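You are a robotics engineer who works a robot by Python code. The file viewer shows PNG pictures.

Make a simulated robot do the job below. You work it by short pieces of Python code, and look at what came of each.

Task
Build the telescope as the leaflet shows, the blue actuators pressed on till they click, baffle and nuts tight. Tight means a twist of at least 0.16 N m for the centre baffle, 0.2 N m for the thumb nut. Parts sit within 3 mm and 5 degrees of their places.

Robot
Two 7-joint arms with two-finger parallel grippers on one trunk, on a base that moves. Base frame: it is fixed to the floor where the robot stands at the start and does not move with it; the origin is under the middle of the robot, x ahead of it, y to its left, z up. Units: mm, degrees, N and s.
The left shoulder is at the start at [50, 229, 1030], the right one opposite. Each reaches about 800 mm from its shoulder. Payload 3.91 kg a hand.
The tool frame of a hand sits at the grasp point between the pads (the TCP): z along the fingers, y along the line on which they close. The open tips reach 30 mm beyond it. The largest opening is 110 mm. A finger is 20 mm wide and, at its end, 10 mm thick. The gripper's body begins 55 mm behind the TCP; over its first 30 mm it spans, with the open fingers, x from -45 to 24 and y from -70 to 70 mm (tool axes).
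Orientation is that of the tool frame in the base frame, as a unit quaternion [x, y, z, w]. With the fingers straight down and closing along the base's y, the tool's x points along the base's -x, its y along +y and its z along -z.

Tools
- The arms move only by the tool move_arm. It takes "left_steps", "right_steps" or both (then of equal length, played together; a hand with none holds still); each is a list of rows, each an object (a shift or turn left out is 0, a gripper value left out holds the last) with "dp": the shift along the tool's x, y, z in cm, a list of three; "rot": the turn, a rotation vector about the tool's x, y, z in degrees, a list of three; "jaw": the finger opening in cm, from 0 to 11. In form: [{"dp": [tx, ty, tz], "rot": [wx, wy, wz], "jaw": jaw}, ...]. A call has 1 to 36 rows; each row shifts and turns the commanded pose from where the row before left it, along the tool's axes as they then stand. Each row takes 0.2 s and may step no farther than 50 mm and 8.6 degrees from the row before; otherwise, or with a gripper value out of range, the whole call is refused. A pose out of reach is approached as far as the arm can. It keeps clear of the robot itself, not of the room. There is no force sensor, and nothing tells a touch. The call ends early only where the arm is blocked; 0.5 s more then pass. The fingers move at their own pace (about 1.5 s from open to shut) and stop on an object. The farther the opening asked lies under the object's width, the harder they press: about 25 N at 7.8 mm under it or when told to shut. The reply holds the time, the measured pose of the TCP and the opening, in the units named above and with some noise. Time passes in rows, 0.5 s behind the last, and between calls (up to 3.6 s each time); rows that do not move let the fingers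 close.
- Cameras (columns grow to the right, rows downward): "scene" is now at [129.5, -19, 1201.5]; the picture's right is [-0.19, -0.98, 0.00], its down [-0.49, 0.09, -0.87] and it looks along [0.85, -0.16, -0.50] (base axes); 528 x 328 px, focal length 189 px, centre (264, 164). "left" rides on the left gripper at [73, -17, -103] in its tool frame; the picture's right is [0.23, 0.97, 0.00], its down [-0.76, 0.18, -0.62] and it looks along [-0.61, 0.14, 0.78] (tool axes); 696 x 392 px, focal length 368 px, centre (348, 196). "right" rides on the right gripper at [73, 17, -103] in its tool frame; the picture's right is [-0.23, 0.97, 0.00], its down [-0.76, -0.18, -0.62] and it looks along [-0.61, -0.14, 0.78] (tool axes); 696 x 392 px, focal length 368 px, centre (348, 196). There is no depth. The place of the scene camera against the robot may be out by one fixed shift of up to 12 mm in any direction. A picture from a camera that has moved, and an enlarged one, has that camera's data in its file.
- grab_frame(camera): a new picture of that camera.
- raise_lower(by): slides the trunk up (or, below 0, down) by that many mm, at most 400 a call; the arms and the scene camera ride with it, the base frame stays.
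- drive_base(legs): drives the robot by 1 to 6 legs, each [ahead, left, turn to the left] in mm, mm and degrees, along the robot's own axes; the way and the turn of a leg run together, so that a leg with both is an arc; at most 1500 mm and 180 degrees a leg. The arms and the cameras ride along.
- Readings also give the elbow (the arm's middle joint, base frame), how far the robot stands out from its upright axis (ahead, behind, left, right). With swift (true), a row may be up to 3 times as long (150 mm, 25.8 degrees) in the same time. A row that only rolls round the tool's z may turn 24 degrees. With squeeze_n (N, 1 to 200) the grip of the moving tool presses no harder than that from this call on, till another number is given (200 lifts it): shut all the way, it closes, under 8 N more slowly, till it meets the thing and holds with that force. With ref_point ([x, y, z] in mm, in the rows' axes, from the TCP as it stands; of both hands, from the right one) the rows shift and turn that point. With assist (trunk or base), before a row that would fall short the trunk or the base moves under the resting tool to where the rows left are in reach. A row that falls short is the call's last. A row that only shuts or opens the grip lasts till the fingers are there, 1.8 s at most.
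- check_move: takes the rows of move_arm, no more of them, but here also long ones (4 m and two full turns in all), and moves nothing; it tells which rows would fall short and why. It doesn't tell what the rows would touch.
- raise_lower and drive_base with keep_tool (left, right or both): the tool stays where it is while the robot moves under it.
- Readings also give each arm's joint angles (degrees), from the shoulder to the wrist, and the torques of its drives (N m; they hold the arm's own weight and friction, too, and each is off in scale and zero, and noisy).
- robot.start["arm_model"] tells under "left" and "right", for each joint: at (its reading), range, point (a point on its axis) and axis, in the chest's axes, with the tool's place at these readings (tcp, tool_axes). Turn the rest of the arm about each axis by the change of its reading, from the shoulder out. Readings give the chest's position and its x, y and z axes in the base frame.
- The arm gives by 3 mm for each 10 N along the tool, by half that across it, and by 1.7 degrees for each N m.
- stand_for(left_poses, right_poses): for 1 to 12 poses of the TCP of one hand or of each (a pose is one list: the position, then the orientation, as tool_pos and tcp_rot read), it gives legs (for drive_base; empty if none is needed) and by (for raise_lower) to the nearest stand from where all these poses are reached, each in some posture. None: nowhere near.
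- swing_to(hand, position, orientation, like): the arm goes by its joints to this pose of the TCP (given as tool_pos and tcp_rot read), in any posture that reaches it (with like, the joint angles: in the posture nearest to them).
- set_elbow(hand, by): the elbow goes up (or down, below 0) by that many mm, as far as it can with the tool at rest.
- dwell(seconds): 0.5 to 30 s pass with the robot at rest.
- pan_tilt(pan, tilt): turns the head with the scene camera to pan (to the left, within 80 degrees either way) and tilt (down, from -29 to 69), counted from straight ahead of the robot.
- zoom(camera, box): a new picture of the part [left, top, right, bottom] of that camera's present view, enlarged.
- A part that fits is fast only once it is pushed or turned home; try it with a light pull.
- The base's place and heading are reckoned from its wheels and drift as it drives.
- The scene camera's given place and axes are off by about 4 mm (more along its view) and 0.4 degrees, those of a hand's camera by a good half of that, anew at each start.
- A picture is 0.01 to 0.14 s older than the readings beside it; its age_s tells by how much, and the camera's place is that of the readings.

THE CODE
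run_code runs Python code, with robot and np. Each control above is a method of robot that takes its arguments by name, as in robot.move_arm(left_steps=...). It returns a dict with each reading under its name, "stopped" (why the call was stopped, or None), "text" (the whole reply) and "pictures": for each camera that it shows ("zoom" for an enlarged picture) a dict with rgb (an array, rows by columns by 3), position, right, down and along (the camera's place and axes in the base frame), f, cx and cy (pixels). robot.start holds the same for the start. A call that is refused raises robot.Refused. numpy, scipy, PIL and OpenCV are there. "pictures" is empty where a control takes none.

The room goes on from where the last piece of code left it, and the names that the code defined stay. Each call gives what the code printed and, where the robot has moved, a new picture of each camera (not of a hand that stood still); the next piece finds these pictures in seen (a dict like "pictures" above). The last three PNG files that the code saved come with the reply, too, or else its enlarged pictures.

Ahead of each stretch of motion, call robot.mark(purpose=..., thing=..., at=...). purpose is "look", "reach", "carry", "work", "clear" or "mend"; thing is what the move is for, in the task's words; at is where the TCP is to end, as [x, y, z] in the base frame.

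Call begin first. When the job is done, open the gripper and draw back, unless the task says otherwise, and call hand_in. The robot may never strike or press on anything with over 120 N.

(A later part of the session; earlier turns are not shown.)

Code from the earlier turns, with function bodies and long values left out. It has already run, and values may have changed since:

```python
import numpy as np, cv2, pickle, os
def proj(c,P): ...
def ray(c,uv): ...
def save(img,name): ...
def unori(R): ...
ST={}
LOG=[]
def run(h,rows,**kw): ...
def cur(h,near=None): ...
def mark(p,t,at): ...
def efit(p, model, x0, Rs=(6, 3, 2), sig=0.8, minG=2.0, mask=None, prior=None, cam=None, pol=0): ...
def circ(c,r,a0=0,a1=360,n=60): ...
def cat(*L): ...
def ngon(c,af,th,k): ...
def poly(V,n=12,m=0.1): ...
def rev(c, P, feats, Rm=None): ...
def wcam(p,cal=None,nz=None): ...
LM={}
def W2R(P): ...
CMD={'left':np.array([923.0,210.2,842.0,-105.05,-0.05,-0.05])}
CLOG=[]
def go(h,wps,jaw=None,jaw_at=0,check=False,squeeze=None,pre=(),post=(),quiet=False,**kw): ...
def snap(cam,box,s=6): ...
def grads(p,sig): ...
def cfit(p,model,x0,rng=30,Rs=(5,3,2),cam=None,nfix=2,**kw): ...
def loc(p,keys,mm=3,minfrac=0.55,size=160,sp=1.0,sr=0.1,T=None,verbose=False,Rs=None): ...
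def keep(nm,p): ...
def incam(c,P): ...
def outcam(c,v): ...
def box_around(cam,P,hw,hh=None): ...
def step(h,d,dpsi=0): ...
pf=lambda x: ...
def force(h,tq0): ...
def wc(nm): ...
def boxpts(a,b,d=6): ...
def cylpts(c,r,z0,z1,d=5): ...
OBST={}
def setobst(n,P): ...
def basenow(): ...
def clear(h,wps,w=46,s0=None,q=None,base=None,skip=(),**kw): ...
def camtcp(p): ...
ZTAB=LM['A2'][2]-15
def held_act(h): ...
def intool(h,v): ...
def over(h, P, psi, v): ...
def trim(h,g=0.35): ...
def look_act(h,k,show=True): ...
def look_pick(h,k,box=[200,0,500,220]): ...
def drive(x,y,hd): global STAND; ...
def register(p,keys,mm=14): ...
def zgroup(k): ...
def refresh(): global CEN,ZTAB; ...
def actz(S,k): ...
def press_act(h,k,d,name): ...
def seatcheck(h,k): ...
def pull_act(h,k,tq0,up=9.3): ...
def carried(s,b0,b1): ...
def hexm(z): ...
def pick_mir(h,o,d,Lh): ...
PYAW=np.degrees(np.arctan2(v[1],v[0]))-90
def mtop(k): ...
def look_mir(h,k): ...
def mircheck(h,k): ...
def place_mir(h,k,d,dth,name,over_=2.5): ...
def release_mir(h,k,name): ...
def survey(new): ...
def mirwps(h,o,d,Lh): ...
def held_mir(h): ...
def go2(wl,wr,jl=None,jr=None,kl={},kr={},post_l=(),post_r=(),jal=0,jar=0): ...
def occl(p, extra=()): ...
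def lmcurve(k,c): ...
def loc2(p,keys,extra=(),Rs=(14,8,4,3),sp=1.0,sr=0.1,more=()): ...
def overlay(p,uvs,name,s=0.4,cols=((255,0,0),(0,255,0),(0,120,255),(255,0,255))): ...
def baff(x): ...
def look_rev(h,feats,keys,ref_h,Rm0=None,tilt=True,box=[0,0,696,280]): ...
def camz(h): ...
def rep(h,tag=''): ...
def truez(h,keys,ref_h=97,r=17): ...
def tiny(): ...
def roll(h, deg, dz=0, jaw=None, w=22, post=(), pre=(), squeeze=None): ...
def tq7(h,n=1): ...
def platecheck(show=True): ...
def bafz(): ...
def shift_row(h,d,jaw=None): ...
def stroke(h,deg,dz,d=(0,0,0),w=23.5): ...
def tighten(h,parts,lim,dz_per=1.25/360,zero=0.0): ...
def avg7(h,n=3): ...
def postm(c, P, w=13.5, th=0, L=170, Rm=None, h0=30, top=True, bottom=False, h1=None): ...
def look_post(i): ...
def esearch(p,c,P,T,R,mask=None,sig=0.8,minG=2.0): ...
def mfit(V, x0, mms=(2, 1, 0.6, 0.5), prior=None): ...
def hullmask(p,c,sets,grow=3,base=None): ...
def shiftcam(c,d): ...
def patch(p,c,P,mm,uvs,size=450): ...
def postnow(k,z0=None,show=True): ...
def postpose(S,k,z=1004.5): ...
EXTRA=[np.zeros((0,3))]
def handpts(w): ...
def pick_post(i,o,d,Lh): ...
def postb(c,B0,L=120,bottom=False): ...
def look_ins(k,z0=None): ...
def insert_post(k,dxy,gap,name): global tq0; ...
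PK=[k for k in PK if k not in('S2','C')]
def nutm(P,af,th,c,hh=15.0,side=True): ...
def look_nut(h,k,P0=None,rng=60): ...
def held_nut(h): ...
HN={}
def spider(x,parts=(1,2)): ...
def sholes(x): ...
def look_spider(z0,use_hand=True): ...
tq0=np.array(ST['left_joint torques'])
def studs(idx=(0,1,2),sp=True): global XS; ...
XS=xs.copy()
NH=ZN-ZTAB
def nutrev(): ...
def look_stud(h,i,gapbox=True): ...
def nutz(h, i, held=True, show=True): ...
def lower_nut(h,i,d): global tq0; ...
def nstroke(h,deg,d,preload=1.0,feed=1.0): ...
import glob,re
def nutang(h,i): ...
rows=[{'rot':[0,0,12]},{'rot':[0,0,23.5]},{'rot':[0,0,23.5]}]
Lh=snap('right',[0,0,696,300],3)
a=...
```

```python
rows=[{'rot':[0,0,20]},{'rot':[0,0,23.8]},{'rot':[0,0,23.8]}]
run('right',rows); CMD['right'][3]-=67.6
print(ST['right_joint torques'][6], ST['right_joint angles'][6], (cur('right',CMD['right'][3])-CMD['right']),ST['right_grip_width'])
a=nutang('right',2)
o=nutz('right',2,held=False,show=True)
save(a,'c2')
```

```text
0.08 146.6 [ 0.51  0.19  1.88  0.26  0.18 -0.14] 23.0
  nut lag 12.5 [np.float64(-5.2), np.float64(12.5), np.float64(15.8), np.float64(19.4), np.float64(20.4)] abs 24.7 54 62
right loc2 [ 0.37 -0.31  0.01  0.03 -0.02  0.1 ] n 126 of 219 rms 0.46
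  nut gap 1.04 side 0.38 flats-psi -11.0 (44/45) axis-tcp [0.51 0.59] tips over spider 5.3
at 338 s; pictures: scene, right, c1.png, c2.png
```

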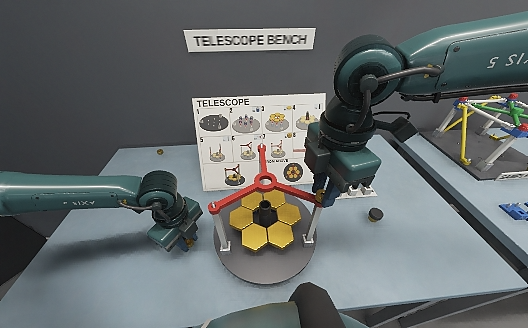

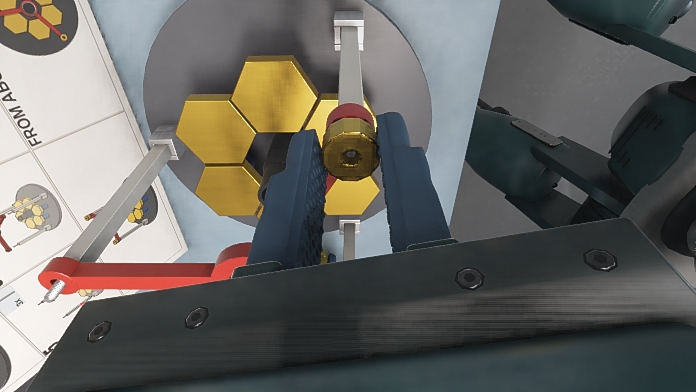

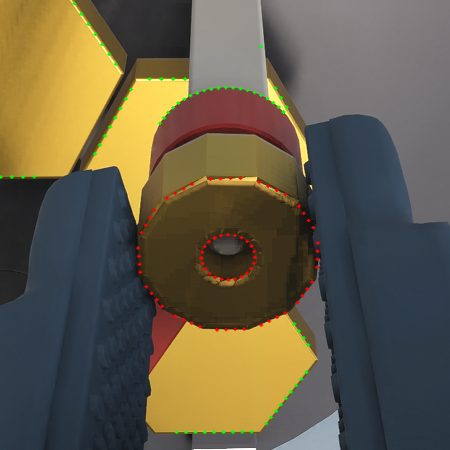

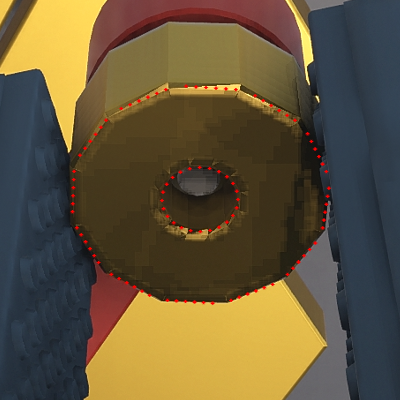

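```python
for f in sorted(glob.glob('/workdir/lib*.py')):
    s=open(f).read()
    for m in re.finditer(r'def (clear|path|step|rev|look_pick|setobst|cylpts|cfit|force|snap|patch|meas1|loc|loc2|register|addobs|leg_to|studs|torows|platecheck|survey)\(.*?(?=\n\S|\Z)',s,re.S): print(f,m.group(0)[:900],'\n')
print(LM.keys(), LM['D'] if 'D' in LM else None, len(OBST), EXTRA)
```

```text
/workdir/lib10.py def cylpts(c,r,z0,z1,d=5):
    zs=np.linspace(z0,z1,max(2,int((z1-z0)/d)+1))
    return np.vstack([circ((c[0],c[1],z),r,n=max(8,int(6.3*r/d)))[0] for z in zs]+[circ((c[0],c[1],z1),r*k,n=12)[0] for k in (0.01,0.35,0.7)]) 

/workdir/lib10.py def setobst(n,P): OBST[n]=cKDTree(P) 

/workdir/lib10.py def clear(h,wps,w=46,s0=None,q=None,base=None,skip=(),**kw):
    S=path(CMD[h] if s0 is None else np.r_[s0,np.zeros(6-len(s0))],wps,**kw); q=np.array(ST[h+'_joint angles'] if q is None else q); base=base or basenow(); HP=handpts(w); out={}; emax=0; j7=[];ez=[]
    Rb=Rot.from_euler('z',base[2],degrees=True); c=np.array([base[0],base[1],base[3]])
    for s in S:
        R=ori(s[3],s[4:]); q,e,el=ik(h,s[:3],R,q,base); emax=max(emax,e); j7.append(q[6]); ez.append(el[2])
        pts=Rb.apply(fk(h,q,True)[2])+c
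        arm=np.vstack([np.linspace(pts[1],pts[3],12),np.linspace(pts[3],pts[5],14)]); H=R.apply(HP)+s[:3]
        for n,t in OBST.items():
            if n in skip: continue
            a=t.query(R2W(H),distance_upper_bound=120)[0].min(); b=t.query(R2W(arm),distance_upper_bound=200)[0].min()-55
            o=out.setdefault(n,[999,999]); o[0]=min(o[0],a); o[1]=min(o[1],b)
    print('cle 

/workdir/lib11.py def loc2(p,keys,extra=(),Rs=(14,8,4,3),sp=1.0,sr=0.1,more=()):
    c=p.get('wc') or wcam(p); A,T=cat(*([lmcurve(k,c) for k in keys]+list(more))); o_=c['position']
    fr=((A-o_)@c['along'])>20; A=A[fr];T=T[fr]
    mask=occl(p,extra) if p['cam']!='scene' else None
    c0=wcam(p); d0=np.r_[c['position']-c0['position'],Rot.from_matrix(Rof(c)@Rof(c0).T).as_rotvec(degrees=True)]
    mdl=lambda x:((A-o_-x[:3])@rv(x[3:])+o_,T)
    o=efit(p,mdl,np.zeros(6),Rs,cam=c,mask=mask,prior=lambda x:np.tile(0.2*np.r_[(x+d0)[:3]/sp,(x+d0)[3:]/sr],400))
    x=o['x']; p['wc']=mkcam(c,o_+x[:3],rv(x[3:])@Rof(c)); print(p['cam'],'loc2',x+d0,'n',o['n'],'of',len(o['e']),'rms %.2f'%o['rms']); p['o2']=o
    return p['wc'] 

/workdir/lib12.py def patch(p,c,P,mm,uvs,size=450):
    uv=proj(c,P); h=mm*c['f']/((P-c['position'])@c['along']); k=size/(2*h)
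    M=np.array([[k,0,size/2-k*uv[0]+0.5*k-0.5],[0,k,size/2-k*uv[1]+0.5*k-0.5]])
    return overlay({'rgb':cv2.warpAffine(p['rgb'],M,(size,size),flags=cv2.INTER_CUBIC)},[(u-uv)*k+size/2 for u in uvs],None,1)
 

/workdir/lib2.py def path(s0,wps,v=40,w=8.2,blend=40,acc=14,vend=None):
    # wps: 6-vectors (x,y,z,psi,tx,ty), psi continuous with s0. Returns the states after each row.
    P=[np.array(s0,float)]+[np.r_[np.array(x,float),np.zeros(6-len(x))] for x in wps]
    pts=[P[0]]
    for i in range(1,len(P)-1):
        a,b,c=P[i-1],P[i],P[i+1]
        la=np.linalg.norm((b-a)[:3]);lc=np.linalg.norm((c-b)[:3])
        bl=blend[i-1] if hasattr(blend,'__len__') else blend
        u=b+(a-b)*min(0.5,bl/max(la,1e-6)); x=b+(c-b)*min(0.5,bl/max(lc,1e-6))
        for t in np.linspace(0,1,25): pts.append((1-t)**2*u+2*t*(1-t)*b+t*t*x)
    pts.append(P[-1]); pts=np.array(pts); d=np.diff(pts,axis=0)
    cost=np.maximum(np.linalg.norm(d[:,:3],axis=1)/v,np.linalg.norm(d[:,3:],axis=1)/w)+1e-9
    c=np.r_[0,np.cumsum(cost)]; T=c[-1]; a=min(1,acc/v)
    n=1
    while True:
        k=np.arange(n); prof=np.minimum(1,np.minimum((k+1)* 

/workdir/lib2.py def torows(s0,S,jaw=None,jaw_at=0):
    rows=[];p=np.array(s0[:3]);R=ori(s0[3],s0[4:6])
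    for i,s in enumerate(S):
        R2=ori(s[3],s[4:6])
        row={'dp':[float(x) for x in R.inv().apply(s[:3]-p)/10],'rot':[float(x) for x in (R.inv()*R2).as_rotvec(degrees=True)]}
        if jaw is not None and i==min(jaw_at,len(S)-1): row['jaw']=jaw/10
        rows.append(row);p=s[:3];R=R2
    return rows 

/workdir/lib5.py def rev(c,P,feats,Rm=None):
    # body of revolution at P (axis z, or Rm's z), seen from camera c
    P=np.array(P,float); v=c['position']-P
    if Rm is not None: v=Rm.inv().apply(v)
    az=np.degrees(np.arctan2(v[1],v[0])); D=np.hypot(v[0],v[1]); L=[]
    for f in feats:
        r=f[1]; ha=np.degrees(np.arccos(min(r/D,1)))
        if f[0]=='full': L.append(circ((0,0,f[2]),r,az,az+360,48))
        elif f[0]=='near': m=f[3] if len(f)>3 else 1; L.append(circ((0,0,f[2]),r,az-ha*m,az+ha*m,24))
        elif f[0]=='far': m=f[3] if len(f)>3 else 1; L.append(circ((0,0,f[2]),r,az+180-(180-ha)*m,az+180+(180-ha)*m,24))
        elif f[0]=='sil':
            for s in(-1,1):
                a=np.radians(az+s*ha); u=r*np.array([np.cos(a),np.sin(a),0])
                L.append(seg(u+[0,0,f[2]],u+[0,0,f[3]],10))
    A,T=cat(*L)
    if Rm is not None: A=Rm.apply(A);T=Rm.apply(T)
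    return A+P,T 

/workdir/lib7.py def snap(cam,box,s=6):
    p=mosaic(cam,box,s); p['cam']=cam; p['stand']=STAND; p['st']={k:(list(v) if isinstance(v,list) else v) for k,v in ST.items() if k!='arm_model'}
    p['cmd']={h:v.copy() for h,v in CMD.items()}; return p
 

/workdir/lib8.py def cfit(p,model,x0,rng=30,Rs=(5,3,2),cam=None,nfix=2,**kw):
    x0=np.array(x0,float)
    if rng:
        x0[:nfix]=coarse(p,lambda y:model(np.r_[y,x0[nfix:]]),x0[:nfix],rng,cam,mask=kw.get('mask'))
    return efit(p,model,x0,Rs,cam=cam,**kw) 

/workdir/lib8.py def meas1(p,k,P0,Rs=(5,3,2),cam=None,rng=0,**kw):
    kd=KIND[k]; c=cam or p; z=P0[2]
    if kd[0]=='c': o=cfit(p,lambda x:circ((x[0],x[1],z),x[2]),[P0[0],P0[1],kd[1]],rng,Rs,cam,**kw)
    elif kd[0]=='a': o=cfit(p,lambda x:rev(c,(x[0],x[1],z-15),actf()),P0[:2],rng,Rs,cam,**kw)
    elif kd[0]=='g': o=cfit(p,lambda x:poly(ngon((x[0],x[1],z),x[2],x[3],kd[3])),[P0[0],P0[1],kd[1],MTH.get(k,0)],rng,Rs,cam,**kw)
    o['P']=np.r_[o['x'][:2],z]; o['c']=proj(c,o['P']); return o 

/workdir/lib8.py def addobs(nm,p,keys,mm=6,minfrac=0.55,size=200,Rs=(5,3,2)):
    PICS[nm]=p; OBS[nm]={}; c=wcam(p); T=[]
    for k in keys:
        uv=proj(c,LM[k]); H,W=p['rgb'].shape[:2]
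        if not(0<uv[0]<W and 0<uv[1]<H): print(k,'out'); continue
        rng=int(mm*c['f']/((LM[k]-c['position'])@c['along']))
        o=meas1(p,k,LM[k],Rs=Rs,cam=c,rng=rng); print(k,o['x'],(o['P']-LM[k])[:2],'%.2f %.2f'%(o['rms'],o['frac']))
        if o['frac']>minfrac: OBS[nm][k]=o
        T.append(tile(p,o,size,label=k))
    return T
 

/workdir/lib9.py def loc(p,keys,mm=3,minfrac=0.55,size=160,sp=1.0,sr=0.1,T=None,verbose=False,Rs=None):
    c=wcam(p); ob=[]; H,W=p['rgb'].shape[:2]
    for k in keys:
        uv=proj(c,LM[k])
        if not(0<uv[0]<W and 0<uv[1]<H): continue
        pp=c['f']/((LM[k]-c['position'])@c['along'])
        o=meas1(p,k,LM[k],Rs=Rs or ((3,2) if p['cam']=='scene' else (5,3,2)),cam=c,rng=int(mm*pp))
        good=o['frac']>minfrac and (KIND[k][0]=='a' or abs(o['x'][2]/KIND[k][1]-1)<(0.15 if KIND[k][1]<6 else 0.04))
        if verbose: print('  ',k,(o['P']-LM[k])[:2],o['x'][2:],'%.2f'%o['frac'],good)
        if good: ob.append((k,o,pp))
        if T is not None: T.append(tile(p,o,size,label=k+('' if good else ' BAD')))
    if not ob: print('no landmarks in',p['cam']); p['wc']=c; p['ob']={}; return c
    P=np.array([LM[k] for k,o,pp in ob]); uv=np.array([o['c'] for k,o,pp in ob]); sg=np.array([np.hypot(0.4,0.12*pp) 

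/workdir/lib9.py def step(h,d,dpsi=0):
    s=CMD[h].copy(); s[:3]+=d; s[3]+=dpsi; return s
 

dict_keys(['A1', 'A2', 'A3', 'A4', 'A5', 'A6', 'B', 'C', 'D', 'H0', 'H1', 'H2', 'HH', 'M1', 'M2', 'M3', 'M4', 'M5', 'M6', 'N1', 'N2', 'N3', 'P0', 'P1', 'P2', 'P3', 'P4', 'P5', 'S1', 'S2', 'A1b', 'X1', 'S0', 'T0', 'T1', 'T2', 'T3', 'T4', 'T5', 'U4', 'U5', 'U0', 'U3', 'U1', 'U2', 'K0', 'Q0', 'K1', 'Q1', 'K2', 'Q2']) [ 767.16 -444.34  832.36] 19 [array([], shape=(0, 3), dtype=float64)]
at 338 s; pictures: none, as the robot has not moved
```

```python
print(list(OBST))
S=snap('scene',[200,170,400,280],5); cs=loc(S,PK,mm=2.5,minfrac=0.7)
def secm(c,P,rc=17.5,hc=12,rp=12.25,H=32.8): return rev(c,P,[('full',rc,0),('near',rc,-hc,0.85),('sil',rc,-1,-hc+1),('sil',rp,-H+8,-H+1),('near',rp,-H,0.85)])
o=cfit(S,lambda x:secm(cs,(x[0],x[1],ZTAB+x[2]),x[3],x[4],12.25,x[2]),[767.2,-444.3,33,17.5,12],12,(5,3,2),cs); print(o['x'],o['frac'])
save(patch(S,cs,np.r_[o['x'][:2],820],40,[o['uv']],500),'c1')
HELD=HN['left']
tl=over('left',LM['K1']+[0,0,6+NH],67,HELD); print(tl)
L0=CMD['left']
wl=[np.r_[L0[:2],900,L0[3]],np.r_[L0[0]-4,L0[1]-8,1100,64],np.r_[tl[:2],1100,67],tl]
clear('left',wl,w=23,blend=[60,70,25])
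Rr=CMD['right']; print(Rr)
Dh=W2R(np.r_[o['x'][:2],885])
wr=[np.r_[Rr[:2],1095,Rr[3]],np.r_[Dh[0]-10,Dh[1]+50,1080,-30],np.r_[Dh[:2],950,10],np.r_[Dh,10]]
clear('right',wr,w=56,blend=[25,90,40])
Ls=snap('scene',[190,90,335,195],6); save(Ls['rgb'],'c2')
```

```text
['leaf', 'D', 'N3', 'S0', 'S1', 'S2', 'leafbase', 'wall', 'mT4', 'mT5', 'mT0', 'mT3', 'mT1', 'mT2', 'baf', 'pS0', 'pS1', 'pS2', 'spider']
scene nz [-0.21 -0.04  0.01 -0.    0.   -0.  ] {'U1': 0.1, 'U2': 0.1, 'U3': 0.1, 'U4': 0.2, 'U5': 0.4}
[ 766.86 -444.59   32.28   17.8    12.71] 0.7573529411764706
[ 695.86  -13.04 1068.03   67.  ]
clear(hand,arm): {'pS1': (9, 52), 'spider': (23, 51)} ikerr 0.0 j7 136..167 elbz 1121 q [108.  44. -86. 130. -69.  95. 167.] rows 12
[ 698.79 -210.99 1049.32  -77.67    0.      0.  ]
clear(hand,arm): {'D': (20, 999), 'pS2': (18, 999), 'spider': (23, 999)} ikerr 0.0 j7 23..146 elbz 1169 q [  97.   50. -113.   97.  -88.   72.   23.] rows 15
at 338 s; pictures: c1.png, c2.png
```

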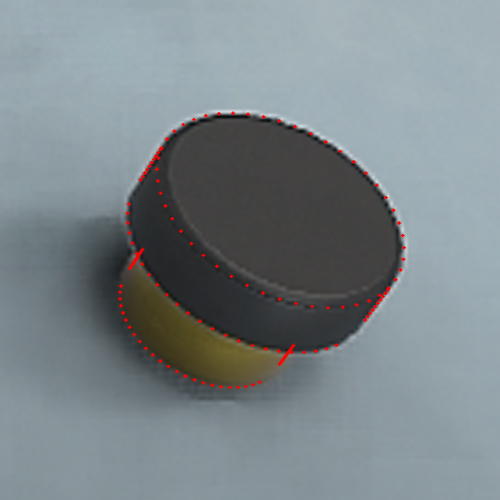

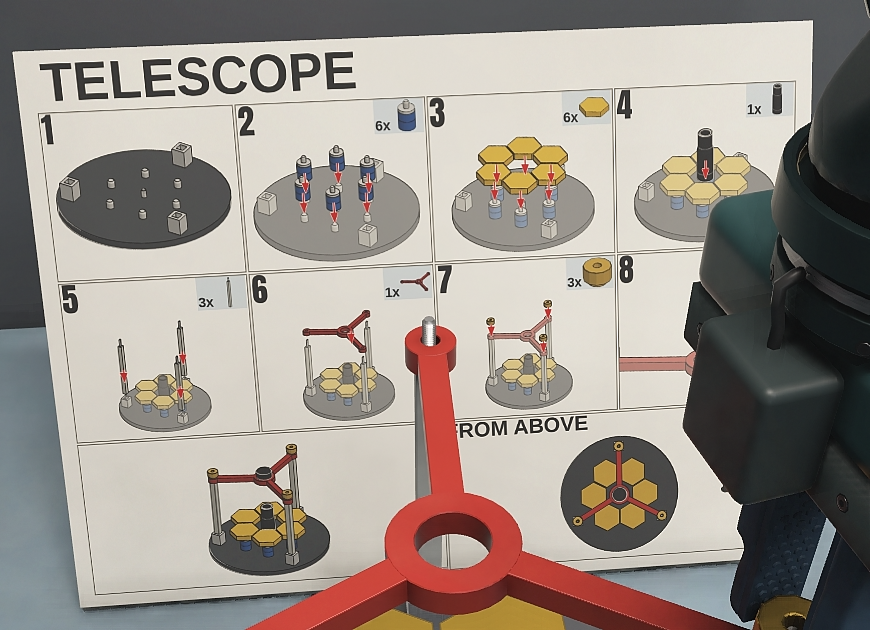

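```python
print([j['range'] for j in robot.start['arm_model']['left']['joints']] if 'joints' in robot.start['arm_model']['left'] else list(robot.start['arm_model']['left'].keys()))
LM['D']=np.array([767.0,-444.5,834.0])
tl=over('left',LM['K1']+[0,0,6+NH],61,HELD)
wl=[np.r_[L0[:2],900,L0[3]],np.r_[L0[0]-4,L0[1]-8,1100,60],np.r_[tl[:2],1100,61],tl]
mark('clear','thumb nut',np.r_[Rr[:2],1095])
run('right',[{'jaw':4.0}])
mark('carry','thumb nut',tl[:3])
go2(wl,wr,jr=56,jar=3,kl=dict(blend=[60,70,25]),kr=dict(blend=[25,90,40]))
setobst('nutK2',cylpts(LM['K2'],12,1015,1031))
dh,ds=look_stud('left',1)
```

```text
['at', 'range', 'point', 'axis', 'slides', 'tcp', 'tool_axes']
hands apart 234
left q [106.6, 44.6, -84.3, 130.0, -69.8, 95.5, 160.9] read-cmd [ 1.88 -0.61 -0.93 -0.07  0.06 -0.1 ] None
right q [95.4, 49.9, -111.4, 97.0, -88.2, 72.7, 23.0] read-cmd [-1.13 -0.4   2.54  0.1   0.2   0.36] None
left loc2 [-0.48  0.96  0.24  0.01 -0.   -0.03] n 189 of 336 rms 0.49
scene nz [-0.09 -0.03 -0.11 -0.    0.01 -0.01] {'U1': 0.1, 'U2': 0.1}
to stud: hand [ 1.76  2.01 -5.23] scene [ 1.18  1.96 -5.23] 0.34
at 342 s; pictures: scene, right, left, c1.png
```

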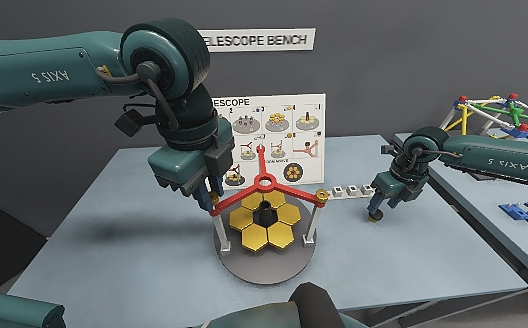

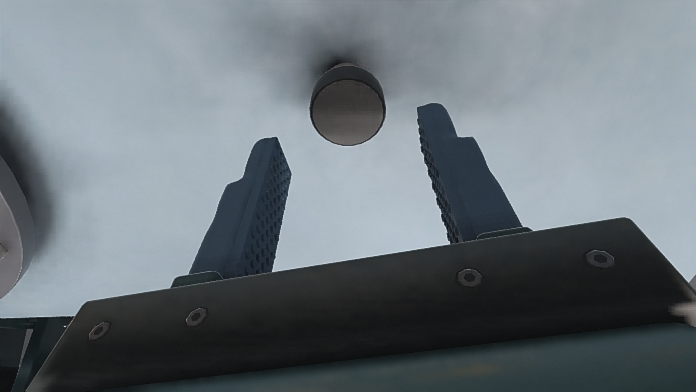

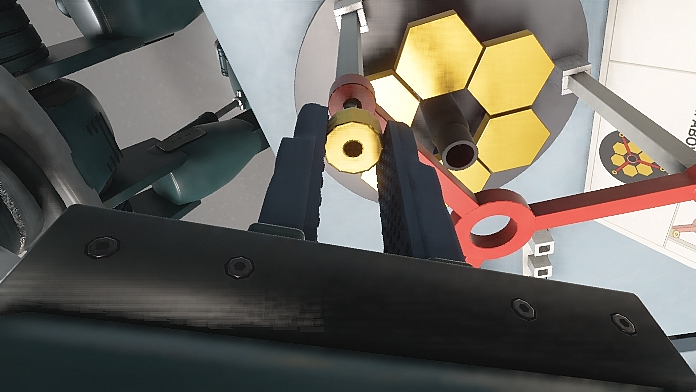

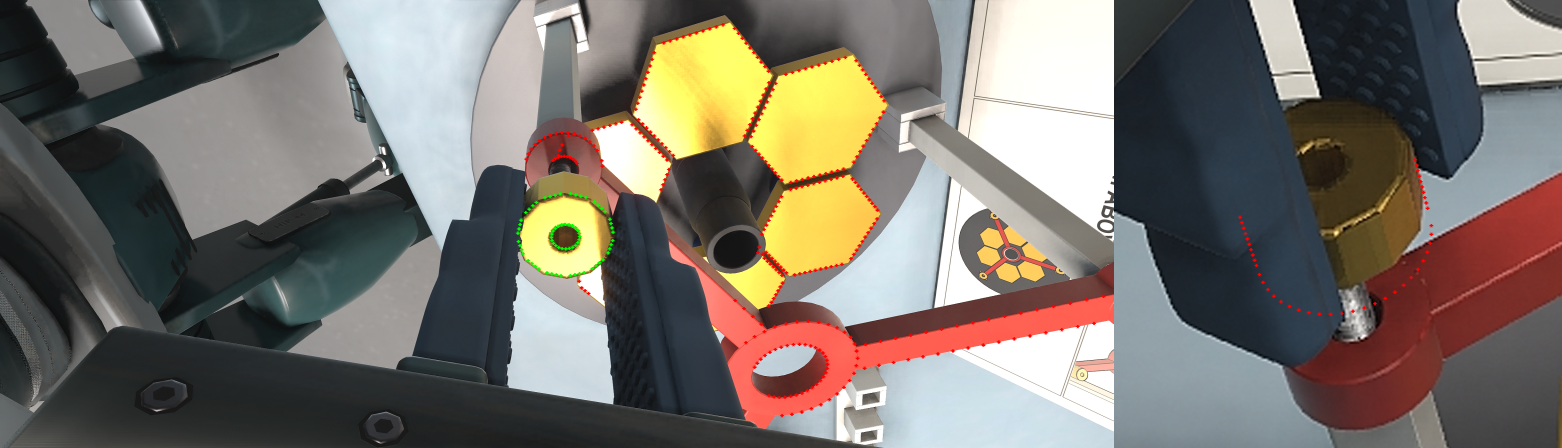

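```python
print(robot.start['arm_model']['left']['range'])
mark('carry','thumb nut',CMD['left'][:3]+dh-[0,0,9])
ok=lower_nut('left',1,dh); print(ok)
o=nutz('left',1,held=True); print(o, ST['left_joint angles'])
```

```text
[[-66.0, 170.0], [-23.0, 147.0], [-147.0, 147.0], [2.0, 144.0], [-164.0, 164.0], [-115.0, 115.0], [-172.0, 172.0]]
  rows 4 read-cmd [-0.64  0.7   3.22 -0.05 -0.06 -0.12]
  lag 3.0 F [ 1.37  1.67 -5.94]
False
left loc2 [ 0.09 -1.04  0.04 -0.03 -0.   -0.04] n 120 of 225 rms 0.40
  nut gap 10.46 side 0.11 flats-psi -0.1 (20/35) axis-tcp [-0.26 -0.13] tips over spider 16.2
{'gap': np.float64(10.458905776235497), 'dth': np.float64(-0.0737924156069596), 'd': array([-0.26, -0.13]), 'tips': np.float64(16.18403967283166)} [105.7, 45.3, -84.9, 130.3, -71.0, 95.1, 160.4]
at 343 s; pictures: scene, left, c1.png
```

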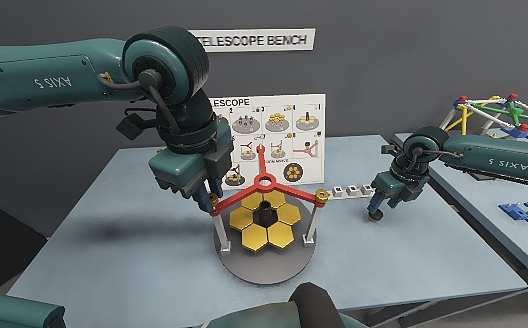

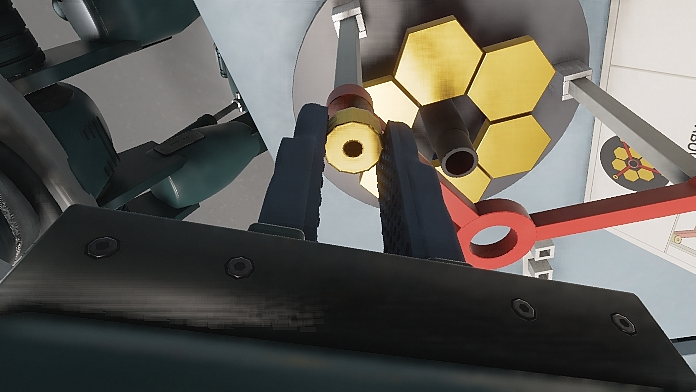

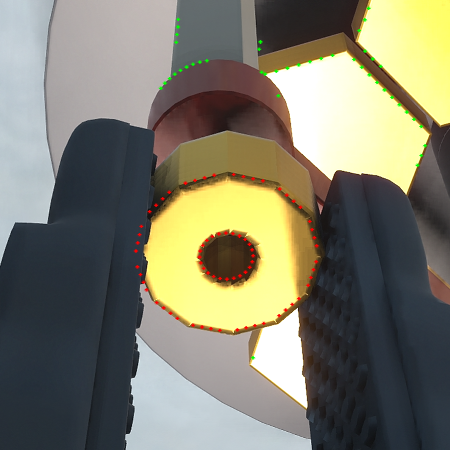

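```python
dh,ds=look_stud('left',1)
S=snap('scene',box_around('scene',LM['K1'],30,30),6); cs=wcam(S)
Lh=snap('left',[300,70,410,190],6)
save(np.hstack([patch(S,cs,LM['K1'],22,[proj(cs,circ(LM['K1'],3,n=12)[0])],600),cv2.resize(Lh['rgb'],(550,600))]),'c2')
print(CLOG[-3:])
```

```text
left loc2 [-0.84 -0.86  0.65 -0.03 -0.04 -0.03] n 175 of 291 rms 0.48
scene nz [-0.04 -0.02 -0.1  -0.    0.01 -0.01] {'U1': 0.1, 'U2': 0.1}
to stud: hand [-0.04 -0.57  0.45] scene [-0.63 -0.15  0.45] 0.36
[('left', array([ 695.82,  -12.99, 1068.03,   61.  ,    0.  ,    0.  ]), array([ 1.88, -0.61, -0.93, -0.07,  0.06, -0.1 ])), ('right', array([ 768.83, -438.4 ,  884.86,   10.  ,    0.  ,    0.  ]), array([-1.13, -0.4 ,  2.54,  0.1 ,  0.2 ,  0.36])), ('left', array([ 698.24,  -11.2 , 1058.48,   60.97,    0.02,   -0.03]), array([-0.64,  0.7 ,  3.22, -0.05, -0.06, -0.12]))]
at 343 s; pictures: c1.png, c2.png
```

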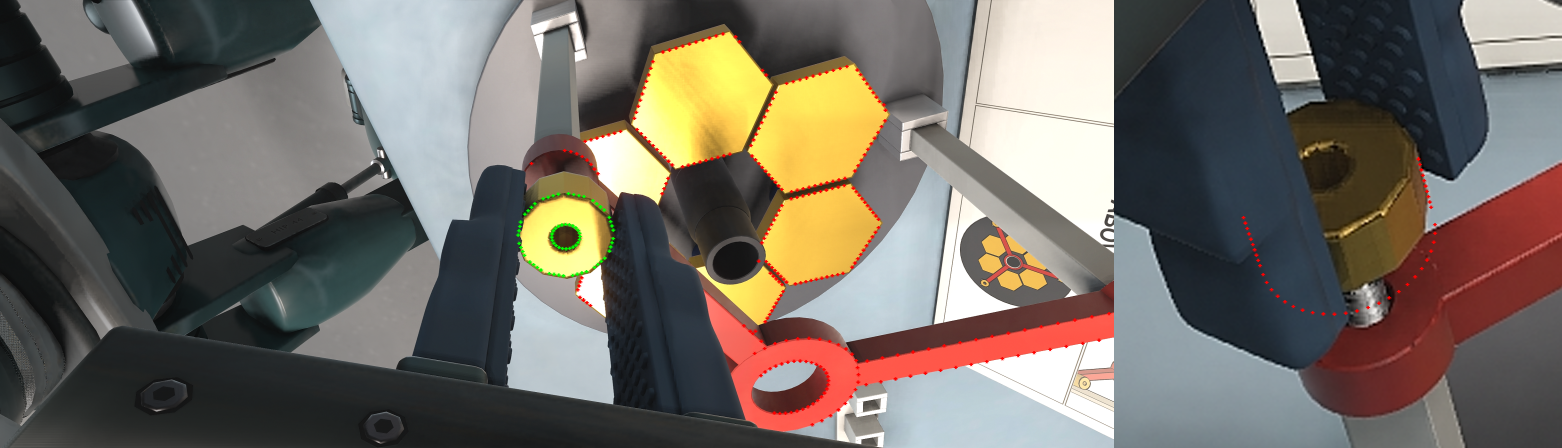

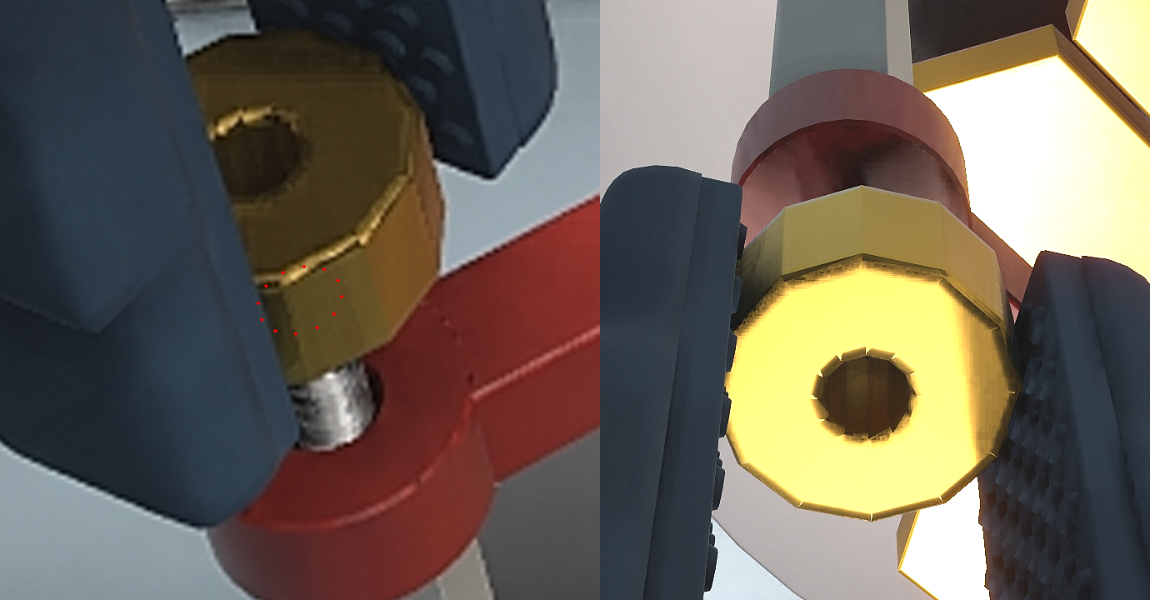

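```python
S=snap('scene',box_around('scene',LM['K1'],60,70),6); cs=loc(S,PK,mm=2.5,minfrac=0.7)
K=LM['K1'].copy(); u=ray(cs,proj(cs,K))[:2]; u/=np.linalg.norm(u); n=np.array([-u[1],u[0]]); print('scene view',u,'lateral',n)
zt=1041.9
# nut: hole and visible corners
oh=efit(S,lambda x:circ((x[0],x[1],zt),x[2],n=40),[K[0],K[1],3.45],(5,3,2),cam=cs); print('hole',oh['x'],oh['frac'])
os_=efit(S,lambda x:rev(cs,np.r_[K[:2]+n*x[0],1015],[('sil',x[1],0.5,5),('near',x[1],-0.5,0.9)]),[0,3.0],(5,3,2),cam=cs); print('stud side,r',os_['x'],os_['frac'])
ob=efit(S,lambda x:rev(cs,np.r_[x[:2],XS[2]],[('near',10.9,-11.7,0.8),('near',10.7,0,0.8),('sil',10.9,-11,-1)]),K[:2],(5,3,2),cam=cs); print('boss',ob['x']-K[:2],ob['frac'],'model',sholes(XS)[1][:2]-K[:2])
print('hole lateral',(oh['x'][:2]-K[:2])@n,'along',(oh['x'][:2]-K[:2])@u)
a=patch(S,cs,K,22,[oh['uv'],os_['uv'],ob['uv']],700)
h='left';k='K1';Lh=snap(h,[120,0,580,270],5); c=Lh['wc']=wcam(Lh); P,R=camtcp(Lh); P0=outcam(c,HELD); ex=[cylpts(P0,12.5,P0[2]-NH,P0[2],10)]
c=loc2(Lh,PK,ex,Rs=(14,8,4,3)); P0=outcam(c,HELD)
u2=ray(c,proj(c,P0))[:2]; u2/=np.linalg.norm(u2); n2=np.array([-u2[1],u2[0]]); print('hand view',u2,'lateral',n2,'nut',P0-K, 'nut lateral',(P0-K)[:2]@n2)
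op=efit(Lh,lambda x:postm(c,np.r_[K[:2]+n2*x[0],1002.8],12,PYAW,110,h0=0,top=False,h1=22),[0],(8,4,3),cam=c,mask=occl(Lh,ex)); print('post lateral',op['x'],op['frac'])
ob2=efit(Lh,lambda x:rev(c,np.r_[x[:2],XS[2]],[('near',10.9,-11.7,0.8),('near',10.7,0,0.8)]),K[:2],(8,4,3),cam=c,mask=occl(Lh,ex)); print('boss',ob2['x']-K[:2],ob2['frac'])
oh2=efit(Lh,lambda x:circ((x[0],x[1],P0[2]),x[2],n=40),[P0[0],P0[1],3.45],(6,4,3),cam=c); print('hole',oh2['x']-np.r_[K[:2],0],oh2['frac'],'lateral',(oh2['x'][:2]-K[:2])@n2)
save(np.hstack([a,patch(Lh,c,K-[0,0,10],45,[op['uv'],ob2['uv'],oh2['uv']],700)]),'c1')
```

```text
scene nz [-0.04 -0.02 -0.09 -0.    0.01 -0.01] {'U1': 0.1, 'U2': 0.1}
scene view [0.95 0.32] lateral [-0.32  0.95]
hole [699.7  -17.82   3.69] 0.575
stud side,r [-0.22  2.86] 0.6590909090909091
boss [-0.44  0.4 ] 0.7205882352941176 model [-1.24  0.13]
hole lateral -0.15469148432977842 along 1.5363597187231035
left loc2 [-0.09 -0.78  0.32 -0.04 -0.01 -0.05] n 104 of 205 rms 0.45
hand view [-0.26 -0.97] lateral [ 0.97 -0.26] nut [ 0.64  0.69 14.34] nut lateral 0.44709521601753877
post lateral [-0.8] 0.5416666666666666
boss [-0.73  0.48] 0.5208333333333334
hole [0.43 0.51 3.9 ] 0.625 lateral 0.28376586271124676
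at 343 s; pictures: c1.png
```

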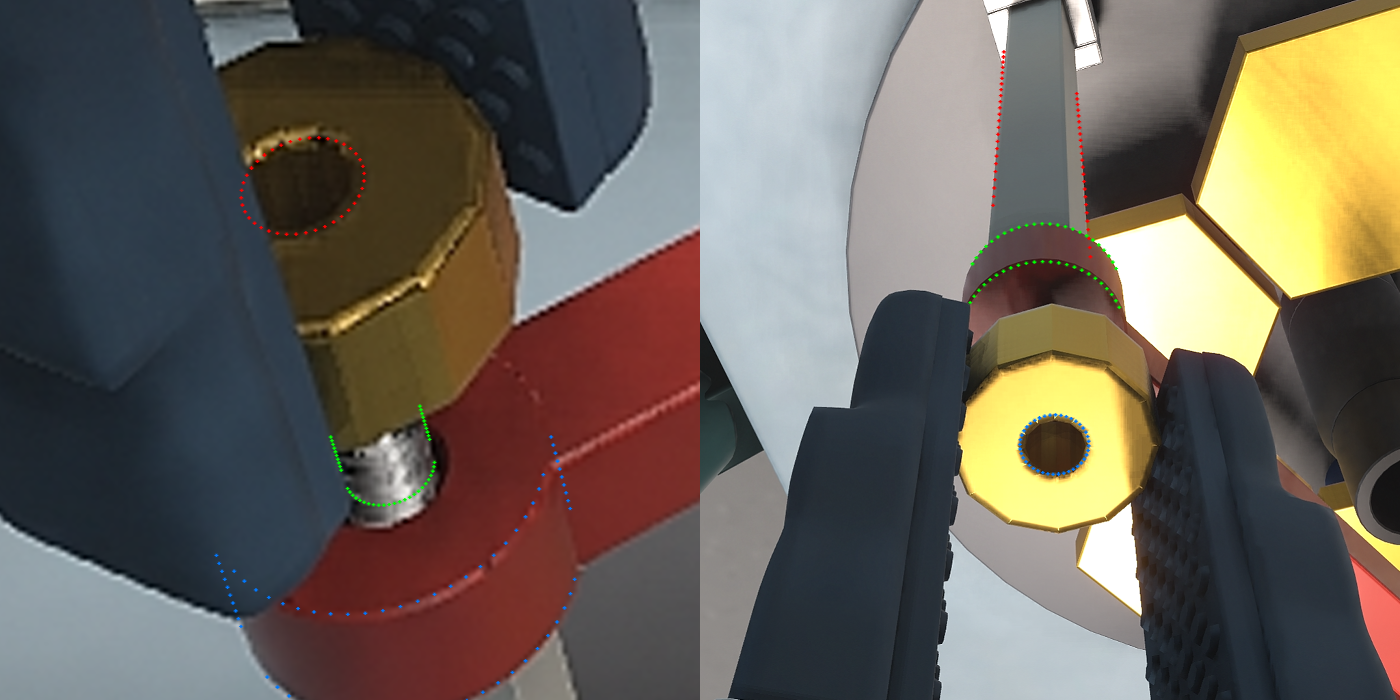

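```python
def nut_off(h,i,show=True):
    k='K%d'%i; K=LM[k]; Lh=snap(h,[0,0,696,280],5); c=Lh['wc']=wcam(Lh); P0=outcam(c,HELD); ex=[cylpts(P0,12.5,P0[2]-NH,P0[2],10)]
    c=loc2(Lh,PK,ex,Rs=(14,8,4,3)); P0=outcam(c,HELD)
    u2=ray(c,proj(c,P0))[:2]; u2/=np.linalg.norm(u2); n2=np.array([-u2[1],u2[0]])
    ob2=efit(Lh,lambda x:rev(c,np.r_[x[:2],XS[2]],[('near',10.9,-11.7,0.8),('near',10.7,0,0.8)]),K[:2],(8,4,3),cam=c,mask=occl(Lh,ex))
    op=efit(Lh,lambda x:postm(c,np.r_[K[:2]+n2*x[0],1002.8],12,PYAW,70,h0=0,top=False,h1=22),[0],(8,4,3),cam=c,mask=occl(Lh,ex))
    print('nut-K',P0-K-[0,0,NH],'boss-K',ob2['x']-K[:2],'%.2f'%ob2['frac'],'| lateral',n2,'nut %.2f post %.2f boss %.2f'%((P0-K)[:2]@n2,op['x'][0],(ob2['x']-K[:2])@n2))
    S=snap('scene',box_around('scene',K,30,30),6); cs=wcam(S)
    if show: save(np.hstack([patch(S,cs,K,22,[],500),patch(Lh,c,K-[0,0,10],40,[op['uv'],ob2['uv'],proj(c,circ(P0,3.45,n=24)[0])],500)]),'c1')
    return P0-K-[0,0,NH]
mark('mend','thumb nut',CMD['left'][:3]+[-1.4,-0.6,4.5])
go('left',[step('left',[-0.3,-0.1,3.5]),step('left',[-1.4,-0.6,4.5])],v=4,acc=2,blend=1,quiet=True); print(force('left',tq0))
d=nut_off('left',1)
```

```text
rows 3 read-cmd [-0.84 -0.1   2.22 -0.05  0.19 -0.1 ]
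[-0.78  2.05  1.58]
left loc2 [ 0.07 -0.13  0.55 -0.03 -0.02  0.02] n 121 of 197 rms 0.41
nut-K [-0.2  -0.21  2.14] boss-K [-0.53  0.35] 0.65 | lateral [ 0.97 -0.26] nut -0.14 post -0.51 boss -0.60
at 344 s; pictures: scene, left, c1.png
```

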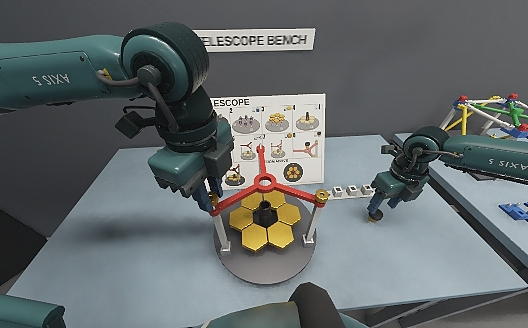

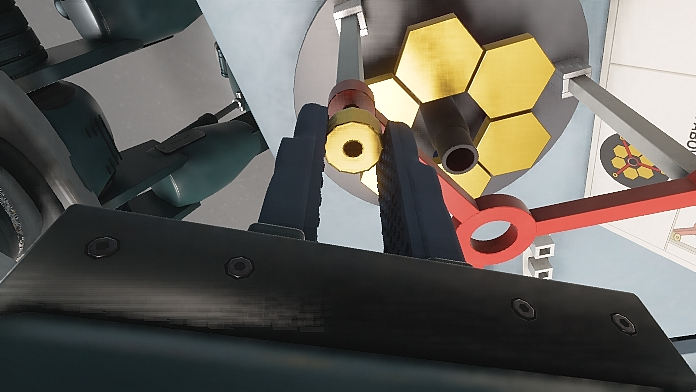

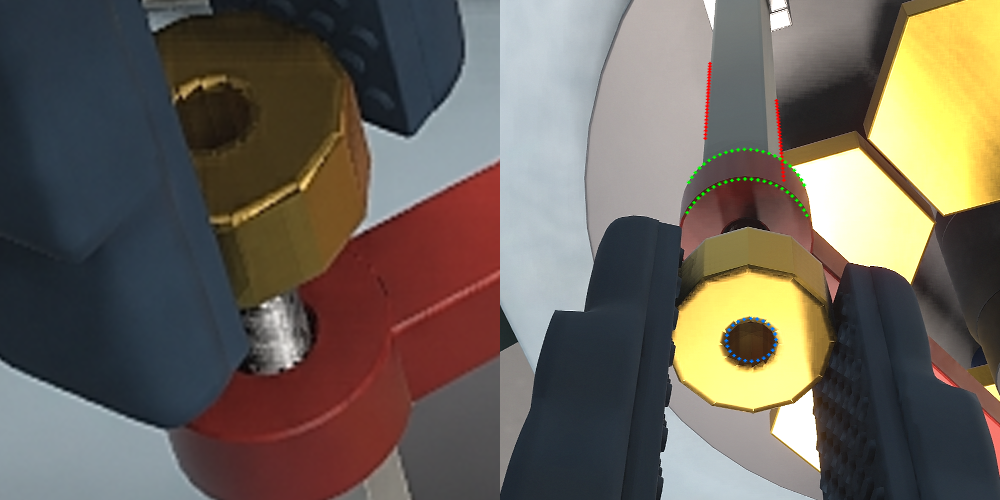

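```python
mark('carry','thumb nut',CMD['left'][:3]+[0,0,-11.5])
ok=lower_nut('left',1,np.array([-0.2,0.15,-2.14])); print(ok)
d=nut_off('left',1)
```

```text
rows 3 read-cmd [-0.44 -0.45  1.56 -0.05  0.19 -0.1 ]
  lag 0.1 F [ 0.47  0.16 -1.06]
  rows 3 read-cmd [-0.44 -0.75  1.26 -0.05 -0.06 -0.12]
  lag 1.4 F [ 1.02 -0.01 -5.61]
True
left loc2 [ 0.16  0.05  0.09  0.   -0.02 -0.05] n 100 of 199 rms 0.37
nut-K [-0.23  0.3  -8.4 ] boss-K [-0.75 -0.09] 0.50 | lateral [ 0.97 -0.26] nut -0.29 post -0.21 boss -0.70
at 345 s; pictures: scene, left, c1.png
```

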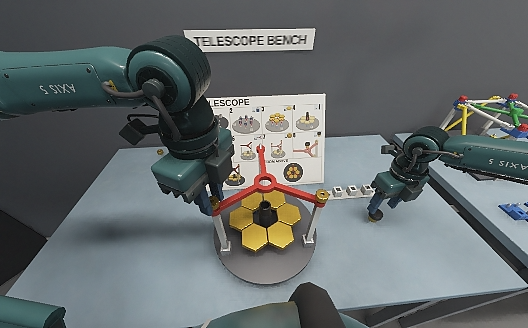

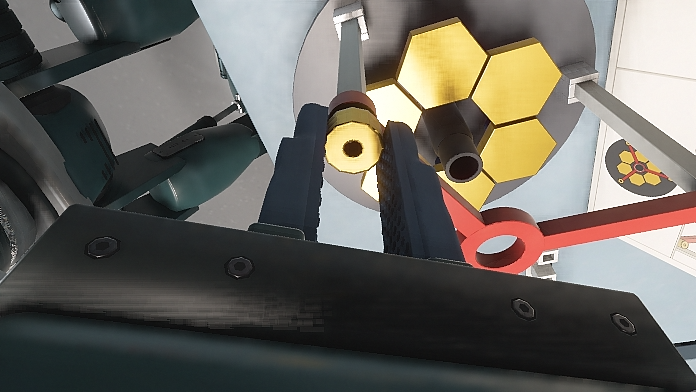

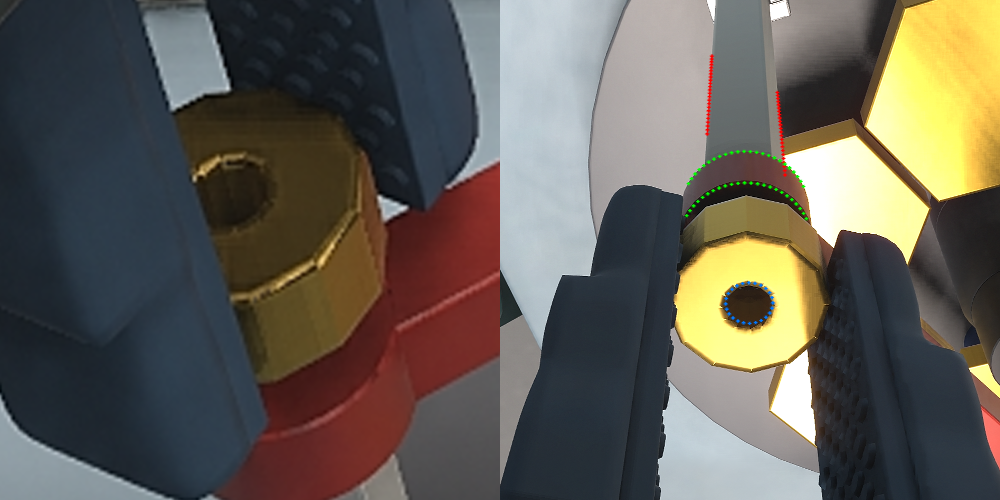

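```python
mark('work','thumb nut',CMD['left'][:3])
roll('left',330,1.0,w=23.8); print(ST['left_joint torques'][6],ST['left_joint angles'][6],ST['left_grip_width'],ST['stopped'],force('left',tq0), cur('left',CMD['left'][3])-CMD['left'])
roll('left',-330,-1.2,w=23.8,pre=[{'jaw':3.5}]); print(ST['left_joint torques'][6],ST['left_joint angles'][6],ST['left_grip_width'],ST['stopped'])
o=nutz('left',1,held=False); print(o)
```

```text
-0.13 -166.7 22.5 None [-1.13  0.32 -6.87] [ 0.06 -0.75  1.46 -0.33 -0.02 -0.13]
-0.04 157.9 34.4 None
left loc2 [-0.63 -1.27  0.61 -0.09  0.04 -0.06] n 57 of 144 rms 0.55
  nut gap 6.15 side -0.56 flats-psi 1.8 (58/71) axis-tcp [1.19 0.8 ] tips over spider 7.1
{'gap': np.float64(6.151099826338509), 'dth': np.float64(1.8033755869718107), 'd': array([1.19, 0.8 ]), 'tips': np.float64(7.058007399759617)}
at 353 s; pictures: scene, left, c1.png
```

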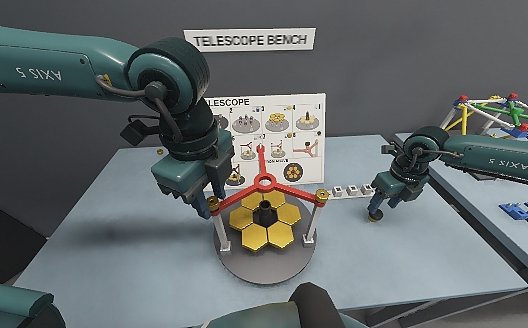

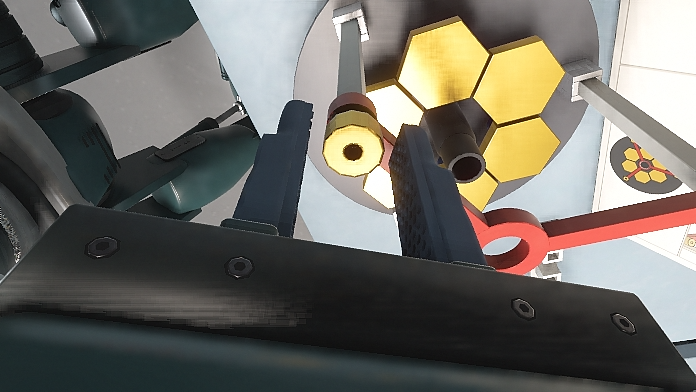

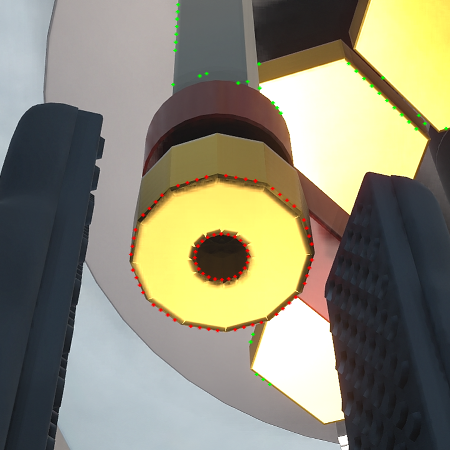

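```python
def nutz2(h,i,show=True):
    k='K%d'%i; K=LM[k]; Lh=snap(h,[0,0,696,280],5); c=Lh['wc']=wcam(Lh); P,R=camtcp(Lh); psi=unori(R)[0]
    ex=[cylpts(K,12.5,1017,1034,10)]; c=loc2(Lh,PK,ex,Rs=(14,8,4,3)); P,R=camtcp(Lh); mk=occl(Lh,ex)
    ob=cfit(Lh,lambda x:rev(c,np.r_[x[:2],XS[2]],[('near',10.9,-11.7,0.8),('near',10.7,0,0.6),('sil',10.9,-11,-5)]),K[:2],14,(6,4,3),c); B=ob['x']
    u=ray(c,proj(c,K))[:2]; u/=np.linalg.norm(u); n=np.array([-u[1],u[0]])
    m=lambda x:cat(poly(ngon(np.r_[B+n*x[0],x[1]],22.8,x[2],12),4,0.2),circ(np.r_[B+n*x[0],x[1]],3.42,n=24))
    qs=[cfit(Lh,m,[0,P[2]-20,psi+a],30,(7,4,3),c,mask=occl(Lh)) for a in(0,7.5,15,22.5)]; q=max(qs,key=lambda q:q['n']-3*q['rms']); x=q['x']
    o=dict(gap=x[1]-NH-XS[2],dth=(x[2]-psi+15)%30-15,d=B+n*x[0]-P[:2],tips=P[2]-30-XS[2])
    print('  boss-K',B-K[:2],'%.2f'%ob['frac'],'gap %.2f side %.2f flats %.1f (%d/%d)'%(o['gap'],x[0],o['dth'],q['n'],len(q['e'])),'nut-tcp',o['d'],'tips %.1f'%o['tips'])
    if show: save(patch(Lh,c,np.r_[B,x[1]-8],30,[q['uv'],ob['uv']],450),'c1')
    return o
o=nutz2('left',1)
```

```text
left loc2 [-1.55 -1.09  0.81 -0.08  0.05 -0.04] n 51 of 139 rms 0.50
  boss-K [-1.91 -0.56] 0.63 gap 5.12 side 0.25 flats 5.4 (54/65) nut-tcp [ 0.44 -0.  ] tips 7.3
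at 353 s; pictures: c1.png
```

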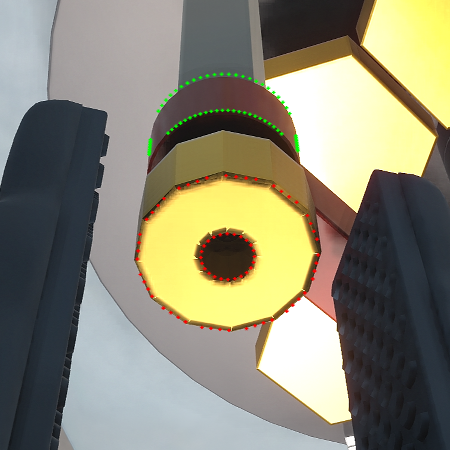

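```python
def nutside(i,show=True):
    K=LM['K%d'%i]; S=snap('scene',box_around('scene',K,60,70),6); cs=loc(S,PK,mm=2.5,minfrac=0.7)
    u=ray(cs,proj(cs,K))[:2]; u/=np.linalg.norm(u); n=np.array([-u[1],u[0]])
    ob=efit(S,lambda x:rev(cs,np.r_[x[:2],XS[2]],[('near',10.9,-11.7,0.8),('near',10.7,0,0.6),('sil',10.9,-11,-1)]),K[:2],(5,3,2),cam=cs); B=ob['x']
    m=lambda x:cat(poly(ngon(np.r_[B+n*x[0],x[1]],22.8,x[2],12),4,0.2),circ(np.r_[B+n*x[0],x[1]],3.6,n=30))
    qs=[cfit(S,m,[0,1032,a],25,(5,3,2),cs) for a in(0,7.5,15,22.5)]; q=max(qs,key=lambda q:q['n']-3*q['rms']); x=q['x']
    print('  scene: boss-K',B-K[:2],'%.2f'%ob['frac'],'gap %.2f side %.2f flats %.1f (%d/%d)'%(x[1]-NH-XS[2],x[0],x[2]%30,q['n'],len(q['e'])))
    return patch(S,wcam(S),K,22,[q['uv'],ob['uv']],500)
save(np.hstack([nutside(1),nutside(2)]),'c1')
```

```text
scene nz [-0.1  -0.06 -0.07 -0.    0.01 -0.01] {'U1': 0.1, 'U2': 0.1}
  scene: boss-K [-0.57  0.48] 0.76 gap 3.76 side -0.58 flats 0.9 (60/70)
scene nz [-0.11 -0.02 -0.03 -0.    0.01 -0.01] {'U3': 0.1, 'U4': 0.1}
  scene: boss-K [0.6  0.25] 0.82 gap 0.57 side -0.30 flats 0.9 (72/76)
at 353 s; pictures: c1.png
```

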